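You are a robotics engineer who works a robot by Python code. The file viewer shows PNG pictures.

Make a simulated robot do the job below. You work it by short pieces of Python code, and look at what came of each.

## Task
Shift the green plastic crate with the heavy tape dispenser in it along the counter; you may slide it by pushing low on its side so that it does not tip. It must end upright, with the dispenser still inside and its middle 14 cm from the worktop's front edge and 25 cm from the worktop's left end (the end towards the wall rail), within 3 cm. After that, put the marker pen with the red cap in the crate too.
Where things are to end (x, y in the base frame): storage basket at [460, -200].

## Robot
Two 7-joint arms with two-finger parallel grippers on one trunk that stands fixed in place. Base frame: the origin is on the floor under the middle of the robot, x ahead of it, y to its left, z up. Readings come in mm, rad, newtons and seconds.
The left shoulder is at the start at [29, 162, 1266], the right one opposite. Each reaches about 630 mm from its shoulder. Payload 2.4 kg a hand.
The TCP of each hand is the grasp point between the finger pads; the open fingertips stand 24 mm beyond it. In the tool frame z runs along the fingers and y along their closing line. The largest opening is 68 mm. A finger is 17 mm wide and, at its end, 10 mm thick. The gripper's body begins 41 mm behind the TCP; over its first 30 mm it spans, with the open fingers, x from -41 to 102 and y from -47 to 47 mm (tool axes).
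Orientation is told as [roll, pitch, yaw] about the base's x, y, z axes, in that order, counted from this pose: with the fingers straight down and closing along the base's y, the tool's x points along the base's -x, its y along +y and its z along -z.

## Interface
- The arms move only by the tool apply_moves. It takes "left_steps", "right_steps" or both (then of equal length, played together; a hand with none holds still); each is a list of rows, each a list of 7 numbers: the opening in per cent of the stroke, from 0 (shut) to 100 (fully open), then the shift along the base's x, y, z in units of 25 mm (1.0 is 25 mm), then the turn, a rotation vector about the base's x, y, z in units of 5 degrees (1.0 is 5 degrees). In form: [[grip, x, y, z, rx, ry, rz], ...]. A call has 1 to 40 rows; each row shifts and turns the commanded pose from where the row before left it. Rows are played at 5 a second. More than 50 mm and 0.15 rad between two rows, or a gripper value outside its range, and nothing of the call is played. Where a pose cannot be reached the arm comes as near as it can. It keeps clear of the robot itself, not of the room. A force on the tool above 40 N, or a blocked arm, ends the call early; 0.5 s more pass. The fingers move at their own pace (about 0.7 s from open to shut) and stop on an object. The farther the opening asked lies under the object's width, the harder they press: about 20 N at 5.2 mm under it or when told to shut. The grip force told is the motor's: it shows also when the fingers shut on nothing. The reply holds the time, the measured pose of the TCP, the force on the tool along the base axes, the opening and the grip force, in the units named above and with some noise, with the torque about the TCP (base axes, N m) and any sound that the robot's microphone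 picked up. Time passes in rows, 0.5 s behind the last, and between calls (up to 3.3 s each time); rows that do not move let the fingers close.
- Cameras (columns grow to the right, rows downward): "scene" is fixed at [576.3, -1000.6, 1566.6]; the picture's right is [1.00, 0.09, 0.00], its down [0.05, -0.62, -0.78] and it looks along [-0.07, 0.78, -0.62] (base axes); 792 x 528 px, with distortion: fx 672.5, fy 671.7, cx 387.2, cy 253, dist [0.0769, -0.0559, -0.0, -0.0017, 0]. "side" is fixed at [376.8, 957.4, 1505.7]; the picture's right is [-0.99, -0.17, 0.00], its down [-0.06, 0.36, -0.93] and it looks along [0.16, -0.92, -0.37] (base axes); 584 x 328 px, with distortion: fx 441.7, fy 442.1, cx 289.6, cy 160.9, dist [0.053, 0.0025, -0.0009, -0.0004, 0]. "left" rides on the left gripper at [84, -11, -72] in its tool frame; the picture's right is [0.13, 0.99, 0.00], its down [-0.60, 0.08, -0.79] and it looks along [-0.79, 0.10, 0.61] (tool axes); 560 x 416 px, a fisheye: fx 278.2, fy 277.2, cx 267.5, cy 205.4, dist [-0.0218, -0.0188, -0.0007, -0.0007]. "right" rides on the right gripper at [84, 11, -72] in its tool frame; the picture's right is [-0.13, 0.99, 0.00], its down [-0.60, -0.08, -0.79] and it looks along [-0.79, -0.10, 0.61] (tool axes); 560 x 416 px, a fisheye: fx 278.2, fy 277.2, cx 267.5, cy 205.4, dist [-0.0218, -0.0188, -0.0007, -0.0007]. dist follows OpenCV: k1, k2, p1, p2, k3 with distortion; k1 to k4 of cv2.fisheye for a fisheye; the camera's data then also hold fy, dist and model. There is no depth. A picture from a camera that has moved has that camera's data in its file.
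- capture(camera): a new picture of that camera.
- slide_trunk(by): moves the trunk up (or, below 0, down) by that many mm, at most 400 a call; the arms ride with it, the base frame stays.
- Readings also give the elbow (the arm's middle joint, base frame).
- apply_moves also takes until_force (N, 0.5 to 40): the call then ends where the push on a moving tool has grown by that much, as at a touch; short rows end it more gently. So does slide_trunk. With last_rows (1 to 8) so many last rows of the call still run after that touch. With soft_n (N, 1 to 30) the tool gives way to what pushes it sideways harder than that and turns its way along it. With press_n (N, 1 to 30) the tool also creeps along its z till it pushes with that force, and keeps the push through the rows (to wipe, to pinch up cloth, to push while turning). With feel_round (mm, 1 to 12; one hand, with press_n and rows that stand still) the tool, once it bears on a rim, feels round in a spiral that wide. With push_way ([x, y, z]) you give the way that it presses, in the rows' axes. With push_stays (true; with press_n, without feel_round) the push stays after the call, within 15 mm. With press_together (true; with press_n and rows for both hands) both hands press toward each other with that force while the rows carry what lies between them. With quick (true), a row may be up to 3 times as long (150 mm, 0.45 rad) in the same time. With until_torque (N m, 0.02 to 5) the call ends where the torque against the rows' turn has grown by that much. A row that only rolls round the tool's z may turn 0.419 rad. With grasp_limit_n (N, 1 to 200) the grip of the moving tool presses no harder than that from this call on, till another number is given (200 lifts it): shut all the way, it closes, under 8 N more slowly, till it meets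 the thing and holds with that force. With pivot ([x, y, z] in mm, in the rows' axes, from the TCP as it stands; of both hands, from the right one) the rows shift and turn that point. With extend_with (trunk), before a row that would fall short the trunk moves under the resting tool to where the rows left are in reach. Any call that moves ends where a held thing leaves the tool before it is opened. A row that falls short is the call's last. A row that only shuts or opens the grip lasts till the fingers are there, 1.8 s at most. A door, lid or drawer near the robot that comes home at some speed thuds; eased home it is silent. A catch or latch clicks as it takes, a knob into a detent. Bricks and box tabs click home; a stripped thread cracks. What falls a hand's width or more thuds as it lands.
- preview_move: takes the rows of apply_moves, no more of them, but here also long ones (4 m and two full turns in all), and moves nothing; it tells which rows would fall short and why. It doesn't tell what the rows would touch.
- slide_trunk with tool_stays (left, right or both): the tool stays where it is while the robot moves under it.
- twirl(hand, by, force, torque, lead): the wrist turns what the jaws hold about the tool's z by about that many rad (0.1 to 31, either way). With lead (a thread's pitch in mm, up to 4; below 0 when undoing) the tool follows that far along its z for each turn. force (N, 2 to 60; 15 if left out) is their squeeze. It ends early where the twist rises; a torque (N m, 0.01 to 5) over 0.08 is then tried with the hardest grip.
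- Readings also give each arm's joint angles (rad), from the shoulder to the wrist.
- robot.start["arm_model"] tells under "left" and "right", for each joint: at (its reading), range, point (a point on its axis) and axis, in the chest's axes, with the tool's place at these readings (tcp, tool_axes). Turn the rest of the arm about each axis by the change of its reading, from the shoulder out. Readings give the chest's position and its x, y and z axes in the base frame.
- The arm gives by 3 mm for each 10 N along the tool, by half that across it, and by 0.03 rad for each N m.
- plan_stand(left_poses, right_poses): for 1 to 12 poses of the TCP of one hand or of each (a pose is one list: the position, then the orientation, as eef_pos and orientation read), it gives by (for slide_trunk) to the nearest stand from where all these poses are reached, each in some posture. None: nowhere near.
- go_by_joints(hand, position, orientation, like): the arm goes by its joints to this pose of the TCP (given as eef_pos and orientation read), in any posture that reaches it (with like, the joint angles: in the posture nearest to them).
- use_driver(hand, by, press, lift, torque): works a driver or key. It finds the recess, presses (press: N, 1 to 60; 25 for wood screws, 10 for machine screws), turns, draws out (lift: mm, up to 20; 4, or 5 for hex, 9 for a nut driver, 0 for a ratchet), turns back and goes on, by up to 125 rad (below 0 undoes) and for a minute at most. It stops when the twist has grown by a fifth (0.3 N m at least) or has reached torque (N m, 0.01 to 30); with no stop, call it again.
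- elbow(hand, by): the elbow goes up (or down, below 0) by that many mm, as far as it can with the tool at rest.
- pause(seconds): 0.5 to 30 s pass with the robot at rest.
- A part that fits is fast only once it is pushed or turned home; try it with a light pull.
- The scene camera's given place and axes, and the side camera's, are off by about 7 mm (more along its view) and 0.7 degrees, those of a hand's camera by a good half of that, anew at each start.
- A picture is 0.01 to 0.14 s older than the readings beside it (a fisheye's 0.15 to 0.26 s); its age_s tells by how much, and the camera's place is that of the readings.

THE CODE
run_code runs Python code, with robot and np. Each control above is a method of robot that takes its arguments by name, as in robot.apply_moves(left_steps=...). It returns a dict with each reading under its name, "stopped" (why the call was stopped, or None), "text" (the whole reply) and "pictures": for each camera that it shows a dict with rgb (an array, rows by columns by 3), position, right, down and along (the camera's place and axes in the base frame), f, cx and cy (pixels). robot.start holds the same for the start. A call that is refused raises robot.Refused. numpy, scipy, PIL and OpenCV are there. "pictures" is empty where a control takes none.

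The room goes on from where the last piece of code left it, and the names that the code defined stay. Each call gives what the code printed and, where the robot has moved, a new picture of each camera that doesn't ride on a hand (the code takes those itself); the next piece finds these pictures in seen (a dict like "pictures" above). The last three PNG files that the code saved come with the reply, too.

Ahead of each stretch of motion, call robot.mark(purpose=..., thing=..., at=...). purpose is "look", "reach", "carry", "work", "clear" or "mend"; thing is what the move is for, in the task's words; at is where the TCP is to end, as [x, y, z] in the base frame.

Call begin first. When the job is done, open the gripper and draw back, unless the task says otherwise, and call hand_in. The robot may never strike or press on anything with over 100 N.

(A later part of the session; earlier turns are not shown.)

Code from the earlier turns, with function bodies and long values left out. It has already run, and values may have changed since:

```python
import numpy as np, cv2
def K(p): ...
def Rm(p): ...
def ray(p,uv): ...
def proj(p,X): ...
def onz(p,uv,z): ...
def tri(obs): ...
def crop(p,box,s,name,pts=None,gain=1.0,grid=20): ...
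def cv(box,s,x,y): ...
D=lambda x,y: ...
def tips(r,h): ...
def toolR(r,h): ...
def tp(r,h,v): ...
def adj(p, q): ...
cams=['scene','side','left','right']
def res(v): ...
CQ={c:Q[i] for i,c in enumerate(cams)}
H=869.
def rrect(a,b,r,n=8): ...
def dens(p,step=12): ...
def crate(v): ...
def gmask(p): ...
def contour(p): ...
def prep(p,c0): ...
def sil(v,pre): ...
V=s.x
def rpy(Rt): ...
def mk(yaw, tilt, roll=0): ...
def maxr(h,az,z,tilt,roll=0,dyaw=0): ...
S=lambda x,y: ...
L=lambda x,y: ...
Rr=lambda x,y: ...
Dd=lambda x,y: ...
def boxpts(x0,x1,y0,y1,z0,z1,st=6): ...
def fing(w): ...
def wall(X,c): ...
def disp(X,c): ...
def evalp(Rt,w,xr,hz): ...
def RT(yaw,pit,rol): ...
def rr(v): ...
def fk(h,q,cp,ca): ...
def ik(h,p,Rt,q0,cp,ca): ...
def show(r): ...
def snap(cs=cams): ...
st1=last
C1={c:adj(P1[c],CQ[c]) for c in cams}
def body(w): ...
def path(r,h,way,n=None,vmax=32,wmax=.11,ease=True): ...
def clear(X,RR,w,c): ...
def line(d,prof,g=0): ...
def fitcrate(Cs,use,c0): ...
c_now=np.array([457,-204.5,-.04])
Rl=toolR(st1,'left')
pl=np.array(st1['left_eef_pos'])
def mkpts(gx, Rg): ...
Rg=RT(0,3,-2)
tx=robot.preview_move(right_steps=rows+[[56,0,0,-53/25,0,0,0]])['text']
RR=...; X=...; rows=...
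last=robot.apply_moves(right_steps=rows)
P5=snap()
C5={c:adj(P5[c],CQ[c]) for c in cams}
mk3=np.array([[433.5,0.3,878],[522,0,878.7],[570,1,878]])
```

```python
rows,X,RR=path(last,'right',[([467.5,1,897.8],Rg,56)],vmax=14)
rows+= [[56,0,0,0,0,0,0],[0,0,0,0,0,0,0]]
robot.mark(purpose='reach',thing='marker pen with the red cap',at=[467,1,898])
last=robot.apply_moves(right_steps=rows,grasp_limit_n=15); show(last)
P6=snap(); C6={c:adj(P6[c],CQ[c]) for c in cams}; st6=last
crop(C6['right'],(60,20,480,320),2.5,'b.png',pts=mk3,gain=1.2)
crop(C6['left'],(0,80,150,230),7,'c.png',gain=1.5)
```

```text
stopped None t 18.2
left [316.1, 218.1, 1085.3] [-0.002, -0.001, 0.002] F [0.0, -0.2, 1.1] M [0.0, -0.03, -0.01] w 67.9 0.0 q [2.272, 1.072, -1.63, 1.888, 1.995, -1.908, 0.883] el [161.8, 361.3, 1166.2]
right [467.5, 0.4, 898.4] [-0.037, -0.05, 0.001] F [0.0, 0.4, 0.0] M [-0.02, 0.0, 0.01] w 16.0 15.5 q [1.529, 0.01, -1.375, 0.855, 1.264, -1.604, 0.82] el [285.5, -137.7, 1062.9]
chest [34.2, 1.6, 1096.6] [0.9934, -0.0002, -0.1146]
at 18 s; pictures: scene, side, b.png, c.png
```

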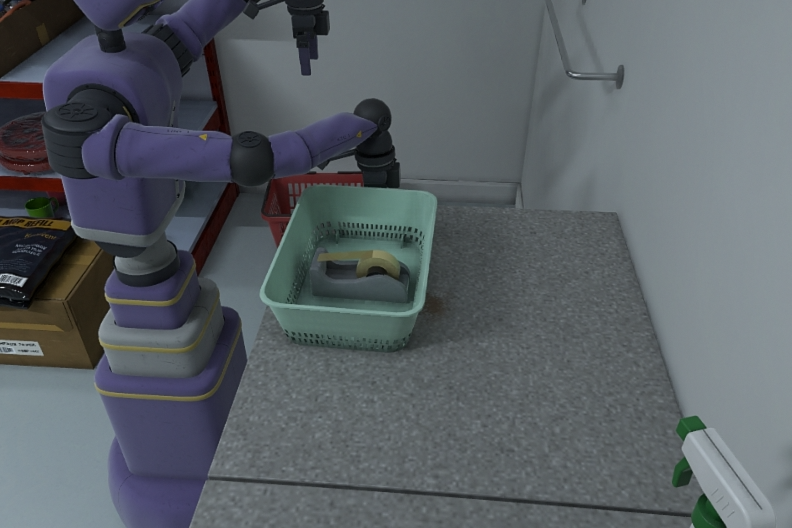

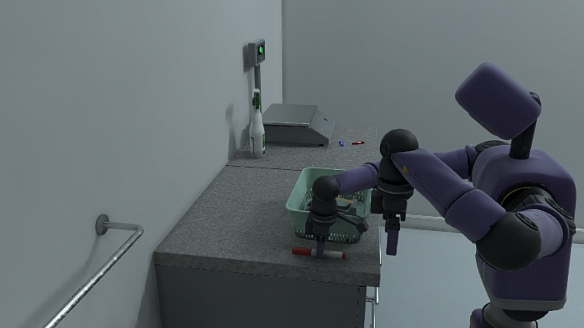

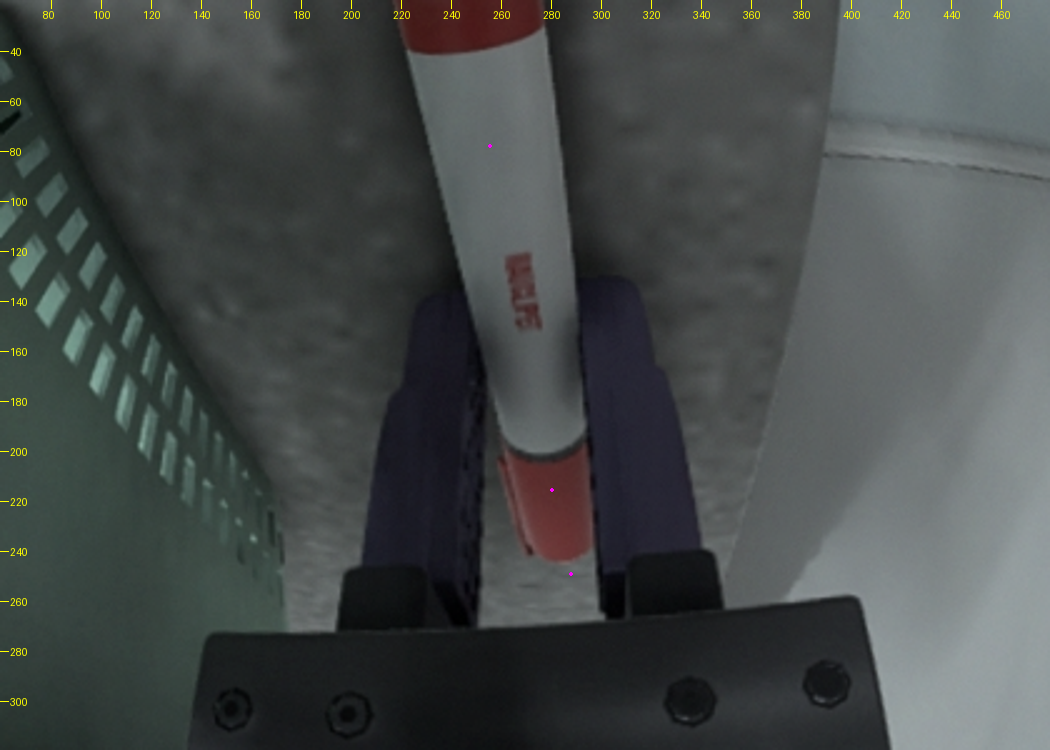

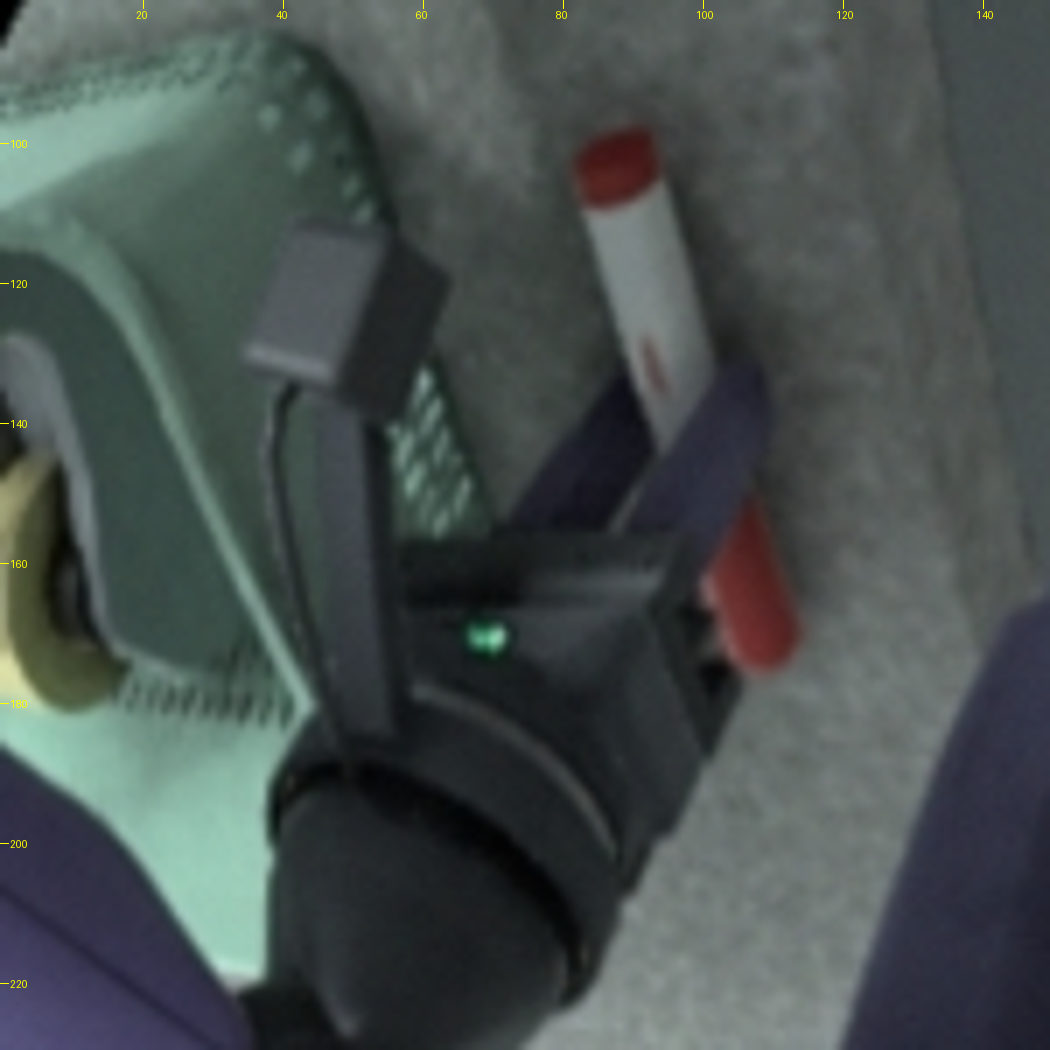

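```python
P7=snap(); C7={c:adj(P7[c],CQ[c]) for c in cams}
for nm,uv,uv0 in[('tail',(615,152),(652,275)),('cap',(762,645),(800,730))]:
    print(nm,onz(C6['left'],cv((0,80),7,*uv),878.5).round(1),'before',onz(C5['left'],cv((0,80),7,*uv0),878.5).round(1))
print(np.abs(P7['right']['rgb'].astype(float)-P6['right']['rgb']).mean(), last['text'])
crop(C7['right'],(130,0,430,300),3,'b.png',gain=1.2)
crop(C7['side'],(270,170,390,275),9,'a.png',pts=np.vstack([mk3-[29,0,0],tips(last,'right')]),gain=1.6,grid=10)
```

```text
tail [404.5  -4.5 878.5] before [433.9  -4.  878.5]
cap [539.2  -7.9 878.5] before [568.7  -6.7 878.5]
0.790347413003663 t: 18.2
left_eef_pos: [316.1, 218.1, 1085.3]
left_orientation: [-0.002, -0.001, 0.002]
left_contact_force: [0.0, -0.2, 1.1]
left_mean force: [0.07, 0.14, -0.04]
left_moment: [0.0, -0.03, -0.01]
left_gripper_width: 67.9
left_grasp_force: 0.0
left_joint angles: [2.272, 1.072, -1.63, 1.888, 1.995, -1.908, 0.883]
left_elbow: [161.8, 361.3, 1166.2]
right_eef_pos: [467.5, 0.4, 898.4]
right_orientation: [-0.037, -0.05, 0.001]
right_contact_force: [0.0, 0.4, 0.0]
right_mean force: [0.41, 0.07, 0.03]
right_moment: [-0.02, 0.0, 0.01]
right_gripper_width: 16.0
right_grasp_force: 15.5
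right_joint angles: [1.529, 0.01, -1.375, 0.855, 1.264, -1.604, 0.82]
right_elbow: [285.5, -137.7, 1062.9]
right joints allow a turn about the tool's z of: [2.269, -3.84]
trunk travel left (down, up): [-309.0, 541.0]
chest position: [34.2, 1.6, 1096.6]
chest axes: [[0.9934, -0.0002, -0.1146], [0.0, 1.0, -0.0017], [0.1146, 0.0017, 0.9934]]
at 18 s; pictures: b.png, a.png
```

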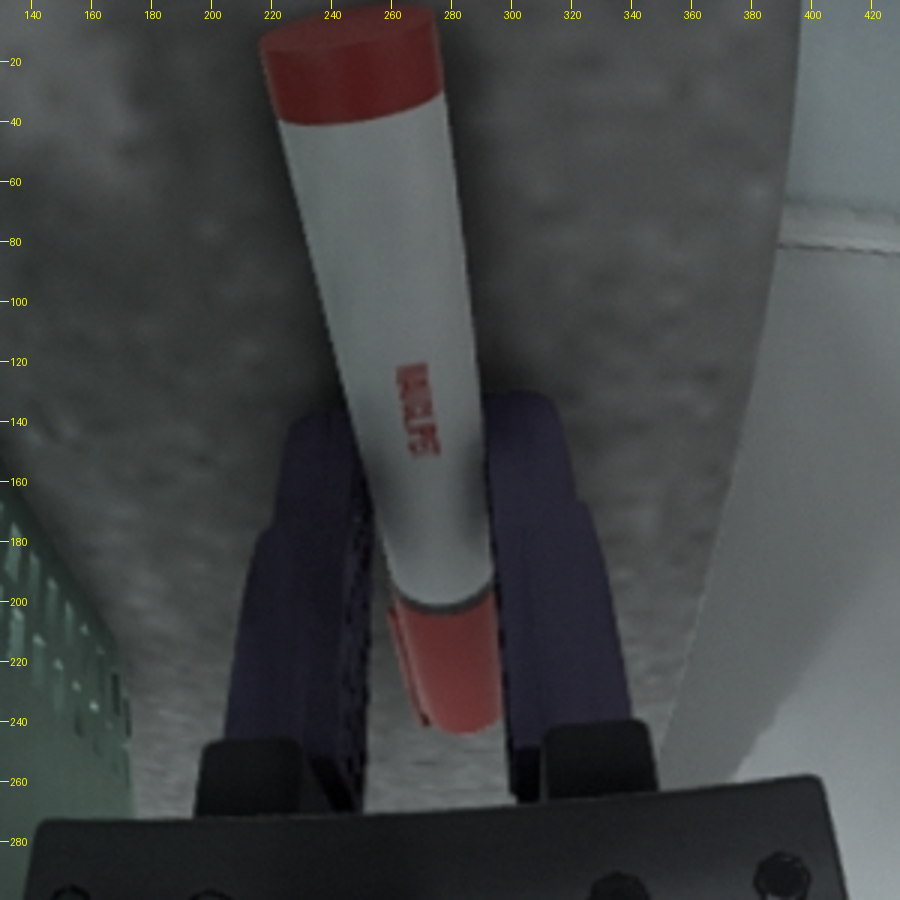

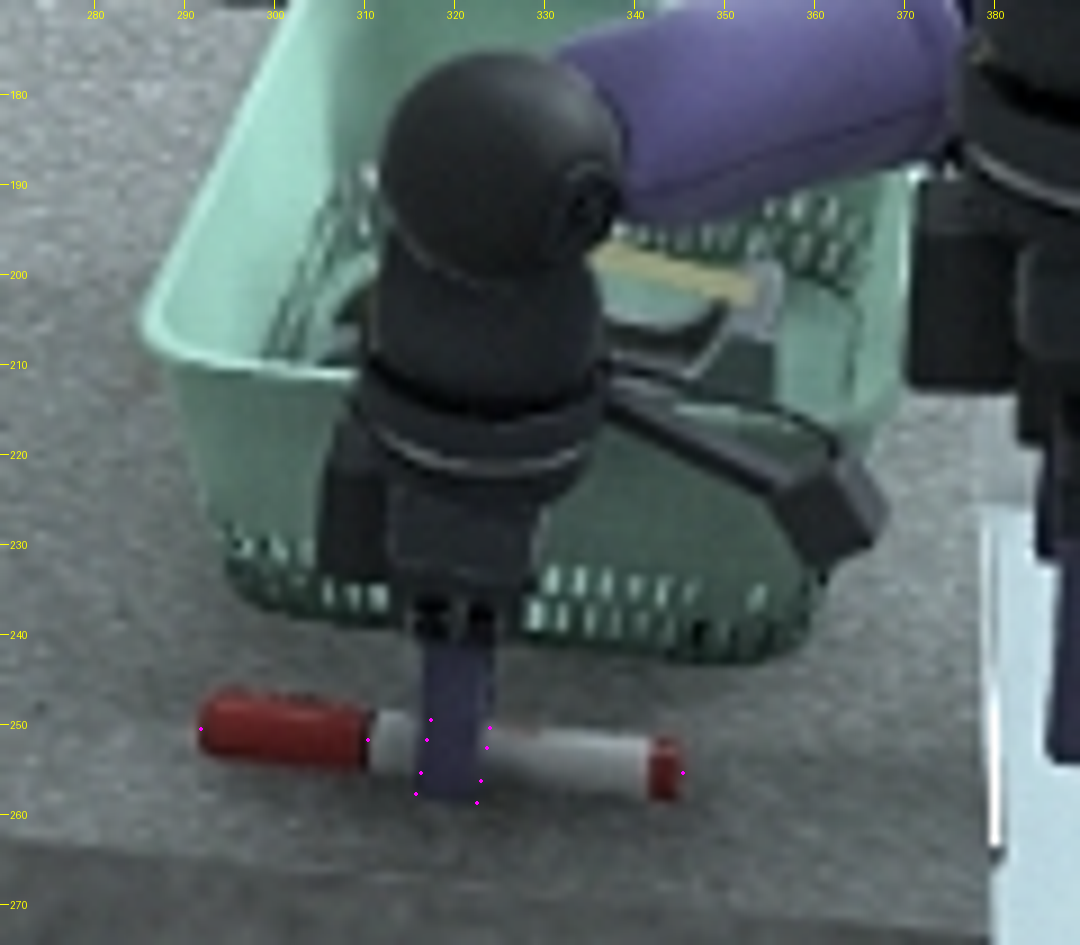

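```python
c_now=np.array([456.7,-205,-.04]); Rq=RT(-2.3,0,0)
th=np.linspace(0,2*np.pi,16); M=np.vstack([np.c_[np.full(16,x),9.7*np.cos(th),H+9.7+9.7*np.sin(th)] for x in np.linspace(404.5,541,12)])
Mt=(M-np.array(st6['right_eef_pos']))@toolR(st6,'right')
rows,X,RR=path(last,'right',[([467,1,980],RT(0,3,-2),0),([466,-25,1016],RT(-1,2.5,-1),0),([466,-85,1016],RT(-2,1,0),0),([466,-124,980],Rq,0)],vmax=22)
XX=np.vstack([X,[[466,-125,z] for z in(950,925,905)]]);R2=np.vstack([RR,[Rq]*3])
clear(XX,R2,18,c_now); print([round(float(wall(Mt@R.T+p,c_now)[0].min()),1) for p,R in zip(XX,R2)])
tx=robot.preview_move(right_steps=rows+[[0,0,0,-3,0,0,0]])['text'];print(tx)
if tx.startswith('every row'):
    robot.mark(purpose='carry',thing='marker pen with the red cap',at=[466,-125,905])
    last=robot.apply_moves(right_steps=rows); show(last)
    P8=snap(); C8={c:adj(P8[c],CQ[c]) for c in cams}
    Mw=Mt@toolR(last,'right').T+last['right_eef_pos']
    crop(C8['right'],(0,0,560,330),2,'b.png',gain=1.1)
    crop(C8['scene'],(260,110,460,330),4.5,'a.png',pts=np.vstack([Mw[:16:2],Mw[-16::2]]),gain=1.3)
```

```text
[[ 468.     0.   898.    42.    10.   135.7    4.3]
 [ 467.     1.   906.    40.6    9.6  136.6   11.6]
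 [ 467.     1.   922.    34.5    9.3  139.9   28. ]
 [ 467.     1.   944.    33.4   19.9  147.1   50.2]
 [ 467.     1.   965.    32.5   38.8  156.3   71.1]
 [ 467.     0.   985.    33.3   53.2  162.8   91.1]
 [ 466.   -12.  1007.    26.5   68.8  157.7  113.7]
 [ 466.   -28.  1016.    24.4   74.9  145.6  122.4]
 [ 466.   -50.  1016.    23.8   74.7  126.8  122.6]
 [ 466.   -74.  1016.    23.8   74.7  107.   122.8]
 [ 466.   -93.  1014.    27.2   73.9   90.3  121.2]
 [ 466.  -110.  1001.    33.4   65.6   69.6  107.7]
 [ 466.  -120.   986.    41.5   59.    52.5   93.5]
 [ 466.  -124.   980.    44.3   56.9   45.2   87. ]
 [ 466.  -125.   950.    39.2   31.6   35.3   57. ]
 [ 466.  -125.   925.    34.2   15.    27.7   32. ]
 [ 466.  -125.   905.    30.1    0.2   19.4   12. ]]
[61.4, 60.1, 57.0, 52.7, 48.5, 41.0, 34.4, 27.3, 17.7, 20.4, 32.1, 29.3, 26.5, 25.2, 19.7, 15.1, 11.5]
every row is in reach
stopped None t 21.8
left [316.1, 217.9, 1085.3] [-0.002, -0.001, 0.002] F [-0.3, 0.5, -0.1] M [0.0, -0.04, -0.02] w 67.9 0.0 q [2.272, 1.073, -1.63, 1.887, 1.995, -1.908, 0.881] el [161.8, 361.3, 1166.2]
right [465.8, -121.5, 980.9] [-0.006, -0.001, -0.043] F [-0.9, -0.4, -0.7] M [-0.02, 0.01, 0.0] w 16.0 15.7 q [1.655, 0.414, -1.255, 1.112, 1.401, -1.833, 0.714] el [275.4, -237.7, 1095.6]
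chest [33.2, 0.8, 1095.2] [0.9934, -0.0001, -0.1147]
at 22 s; pictures: scene, side, b.png, a.png
```

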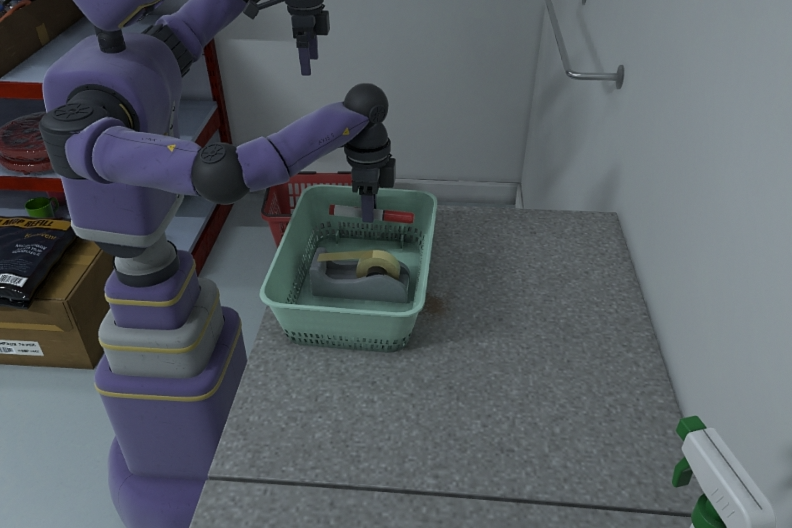

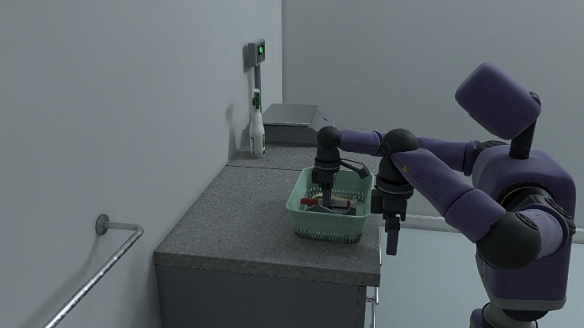

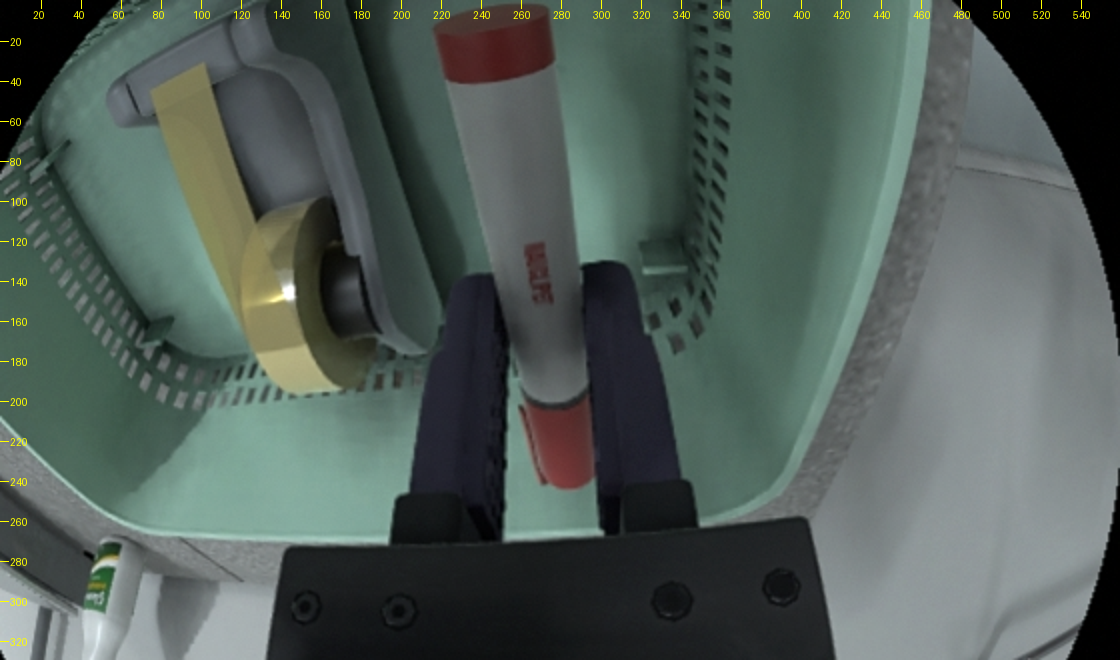

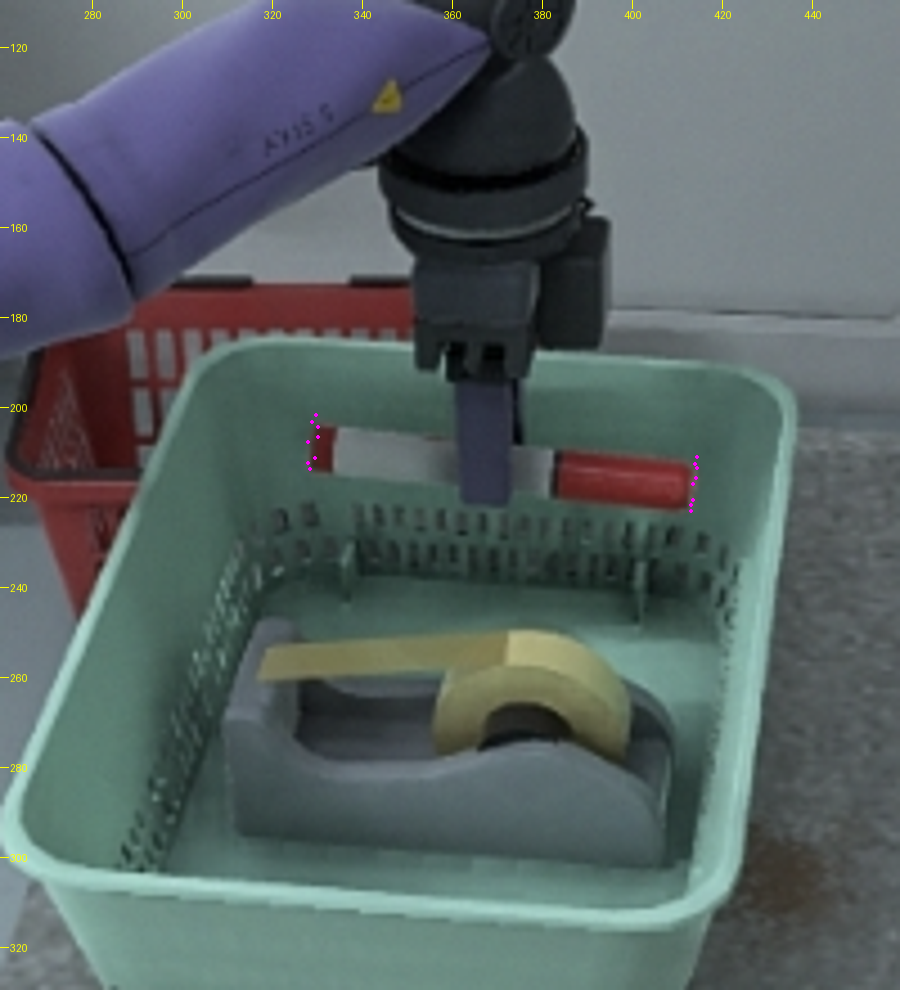

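```python
cube=np.array([[x,y,z] for x,z in[(108,-79),(100,-73),(92,-67),(79,-85),(95,-97)] for y in(-2,24)],float)
print('cube clearance',wall(cube@Rq.T+[467,-126,904],c_now)[0].min())
robot.mark(purpose='carry',thing='marker pen with the red cap',at=[467,-126,904])
d=np.array([467,-126,904.5])-last['right_eef_pos']
last=robot.apply_moves(right_steps=line(d,[6,13,16,15,11,7,5,3])); show(last)
P9=snap(); C9={c:adj(P9[c],CQ[c]) for c in cams}
crop(C9['right'],(0,0,560,330),2,'b.png',gain=1.3)
crop(C9['side'],(270,140,390,260),8,'a.png',gain=1.6,grid=10)
```

```text
cube clearance 16.20510241525594
stopped None t 23.7
left [316.0, 217.8, 1085.4] [-0.002, -0.001, 0.002] F [1.0, -0.5, -1.3] M [-0.02, -0.01, 0.0] w 67.9 0.1 q [2.271, 1.075, -1.632, 1.89, 1.993, -1.906, 0.881] el [161.3, 361.8, 1170.2]
right [467.7, -128.0, 902.3] [-0.006, -0.002, -0.043] F [0.2, 0.1, -0.2] M [0.0, -0.02, 0.03] w 16.0 15.1 q [1.501, 0.445, -1.328, 1.131, 1.346, -1.648, 0.702] el [269.7, -239.9, 1060.2]
chest [32.4, 1.4, 1096.2] [0.9935, -0.0001, -0.1141]
at 24 s; pictures: scene, side, b.png, a.png
```

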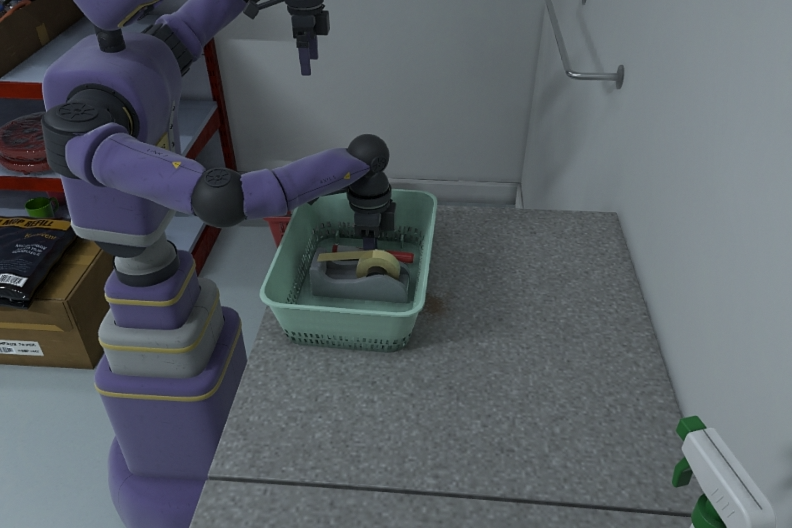

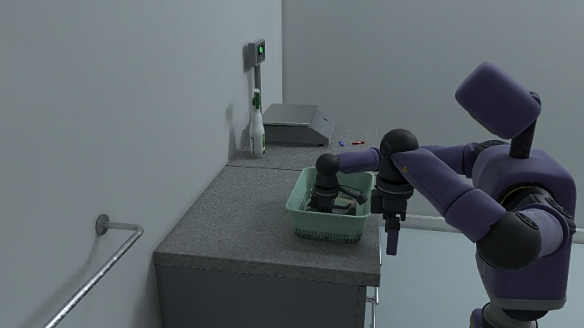

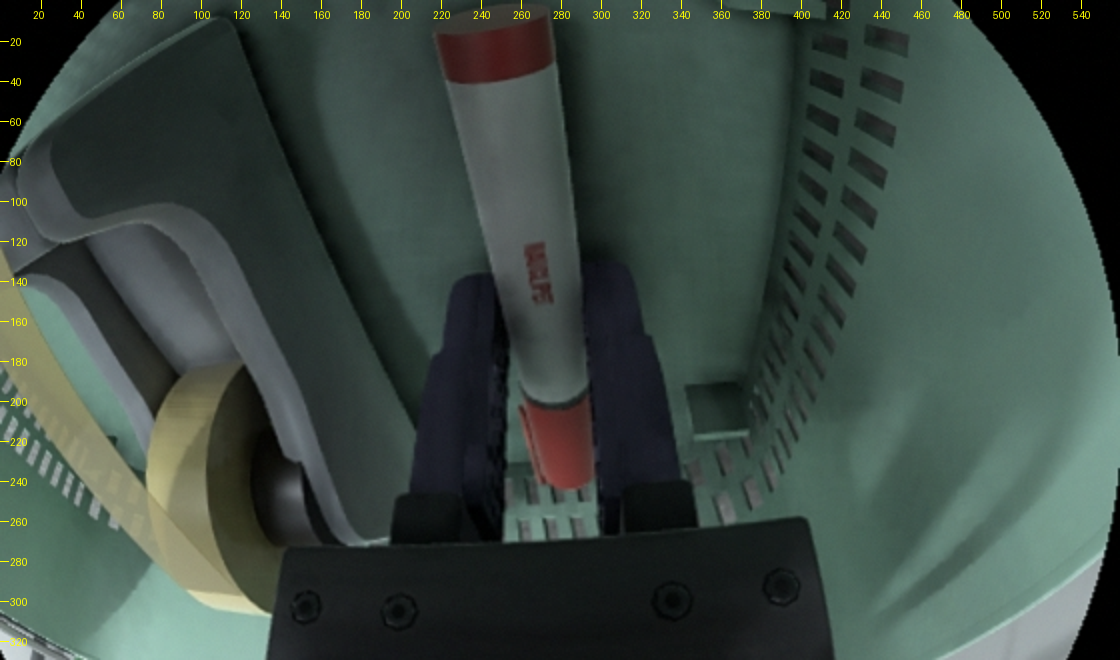

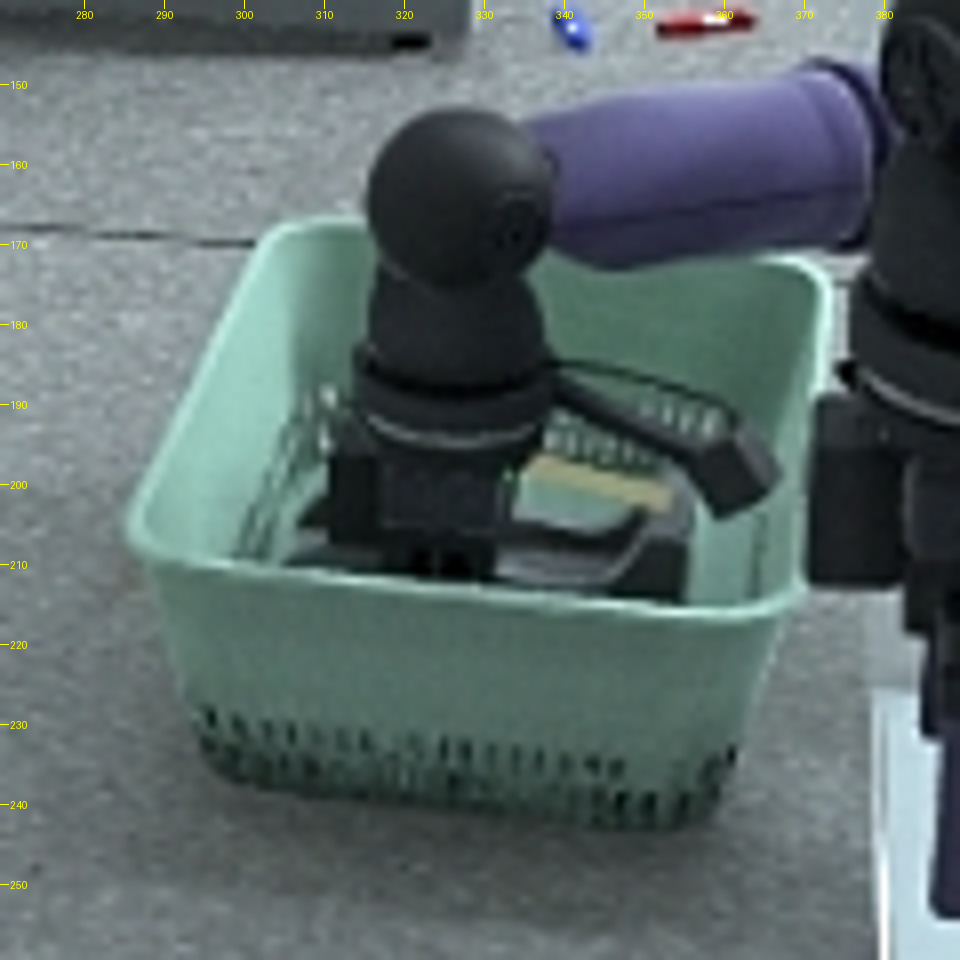

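```python
rows,X,RR=path(last,'right',[([467,-128,1005],Rq,50),([415,-150,1070],Rq,100)],vmax=24)
rows=[[50,0,0,0,0,0,0]]+rows
clear(X,RR,36,c_now)
tx=robot.preview_move(right_steps=rows)['text'];print(tx)
if tx.startswith('every row'):
    robot.mark(purpose='clear',thing='marker pen with the red cap',at=[415,-150,1070])
    last=robot.apply_moves(right_steps=rows); show(last); print([l for l in last['text'].split('\n') if 'sound' in l or 'heard' in l])
    PA=snap(); CA={c:adj(PA[c],CQ[c]) for c in cams}
    for use in (['scene'],['scene','side','left']):
        cc,e=fitcrate(CA,use,c_now);print(use,cc,np.degrees(cc[2]),e,'from front',cc[0]-320.5,'from left end',46.5-cc[1])
    crop(CA['right'],(0,0,560,330),2,'b.png',gain=1.2)
    crop(CA['scene'],(240,150,480,370),4,'a.png',pts=crate(np.r_[cc,V[3:]])[::2],gain=1.3)
```

```text
[[ 468.  -128.   902.    23.6    1.4   16.     9.1]
 [ 468.  -128.   910.    25.2    2.8   20.3   17.1]
 [ 468.  -128.   928.    28.8   18.3   21.3   35.2]
 [ 468.  -128.   953.    33.8   35.6   23.3   59.9]
 [ 467.  -128.   976.    38.5   50.7   32.9   83.1]
 [ 467.  -128.   998.    42.1   67.6   43.8  104.8]
 [ 464.  -129.  1018.    50.    85.6   56.1  124.9]
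 [ 453.  -134.  1037.    65.6  104.9   69.   143.6]
 [ 435.  -141.  1054.    83.7  124.1   83.7  161.1]
 [ 421.  -147.  1065.    95.3  137.2   96.4  172.4]
 [ 415.  -150.  1070.    95.2  139.1  102.2  177. ]]
every row is in reach
stopped None t 26.9
left [316.2, 217.5, 1085.3] [-0.002, -0.001, 0.002] F [-0.9, 1.0, 0.4] M [0.01, 0.01, 0.01] w 67.9 0.1 q [2.269, 1.073, -1.632, 1.887, 1.991, -1.906, 0.88] el [163.8, 362.8, 1168.0]
right [415.4, -149.9, 1071.6] [0.001, 0.0, -0.033] F [0.4, -0.1, 0.1] M [-0.04, 0.0, -0.01] w 67.8 0.2 q [2.018, 0.627, -1.496, 1.372, 1.791, -1.883, 0.826] el [243.7, -281.8, 1166.6]
chest [32.1, 1.1, 1096.1] [0.9935, -0.0001, -0.1139]
[]
['scene'] [ 456.74982806 -203.64097721   -0.04052314] -2.3218047025300286 0.865853731390601 from front 136.2498280597227 from left end 250.14097720989568
['scene', 'side', 'left'] [ 456.72086368 -206.59259203   -0.04037186] -2.313137011875929 1.1439429511894588 from front 136.22086367804667 from left end 253.09259202974056
at 27 s; pictures: scene, side, b.png, a.png
```

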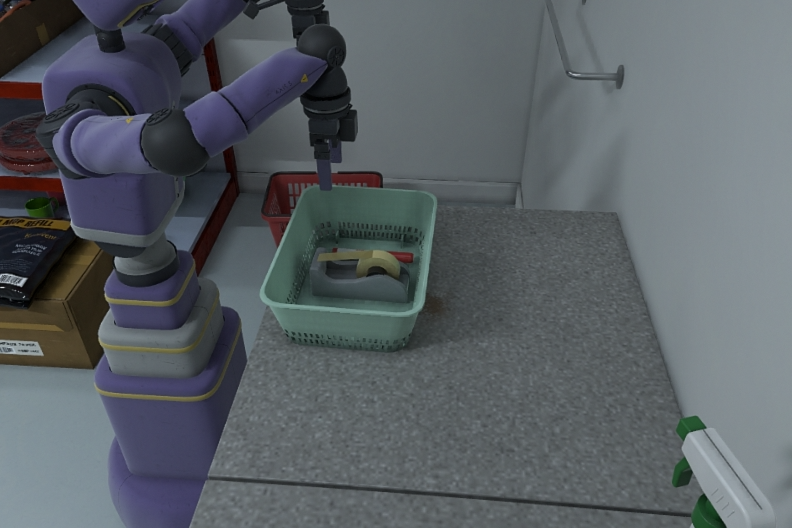

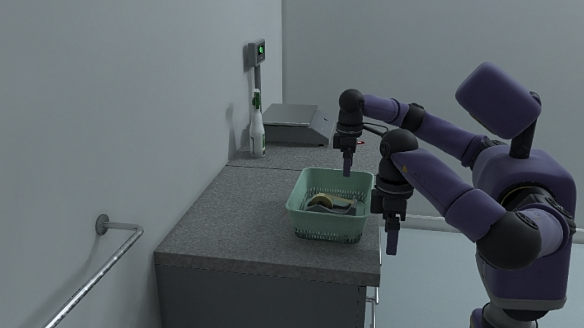

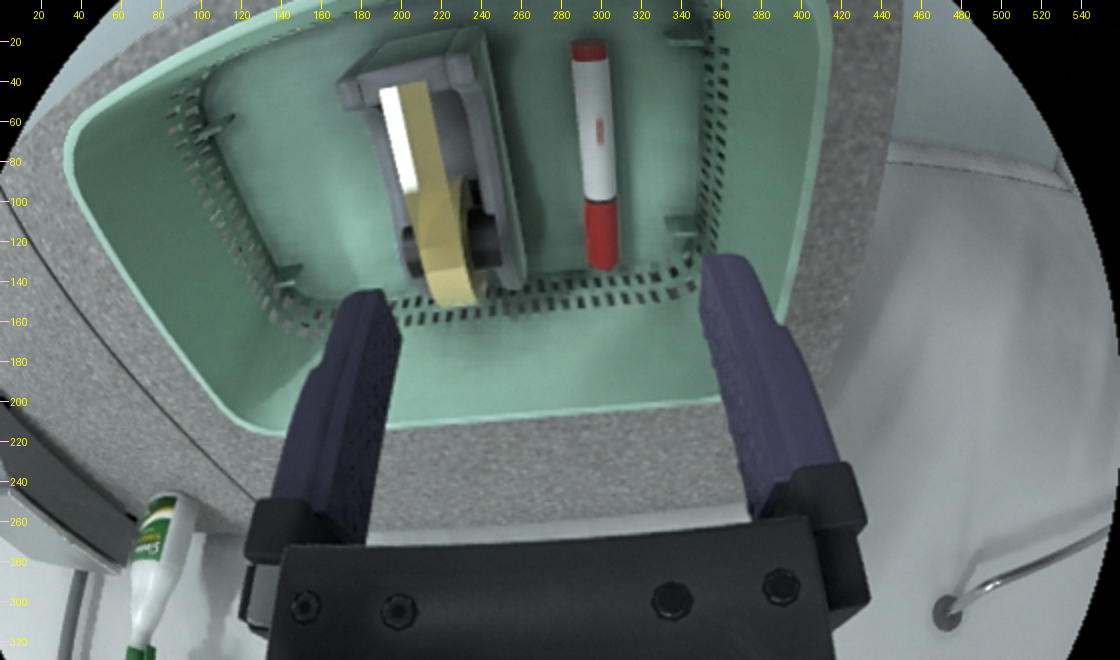

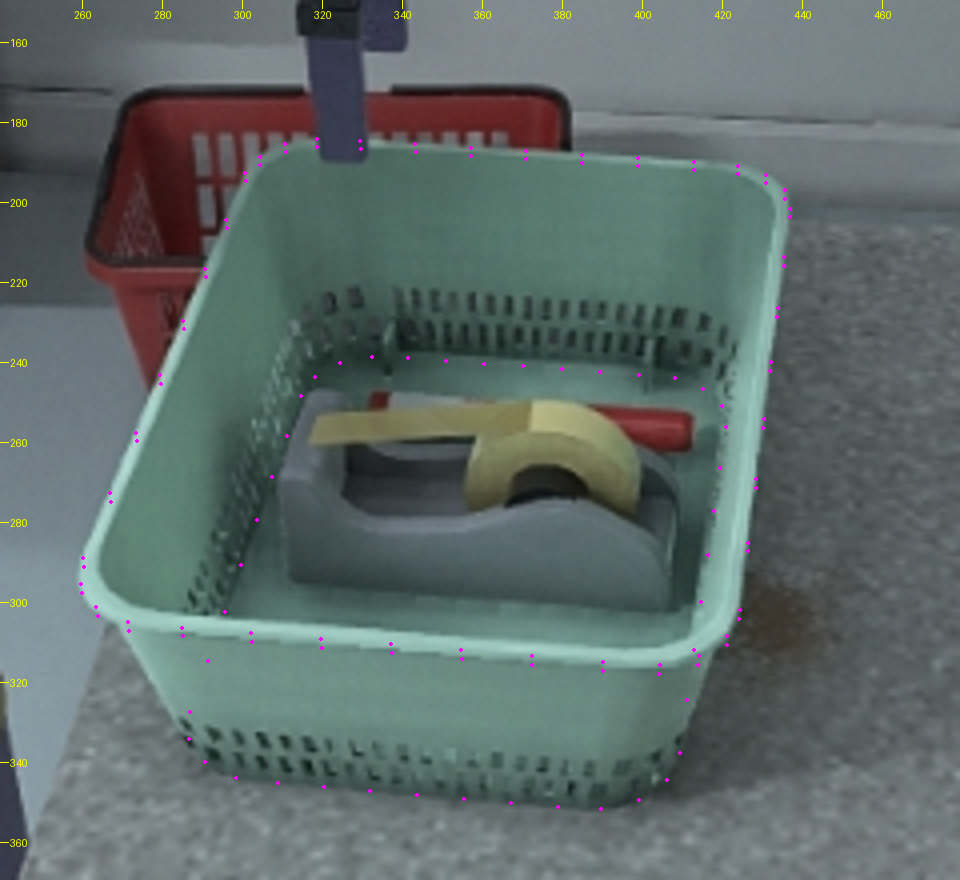

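Request:
hand_in()

```text
Handed in.
```

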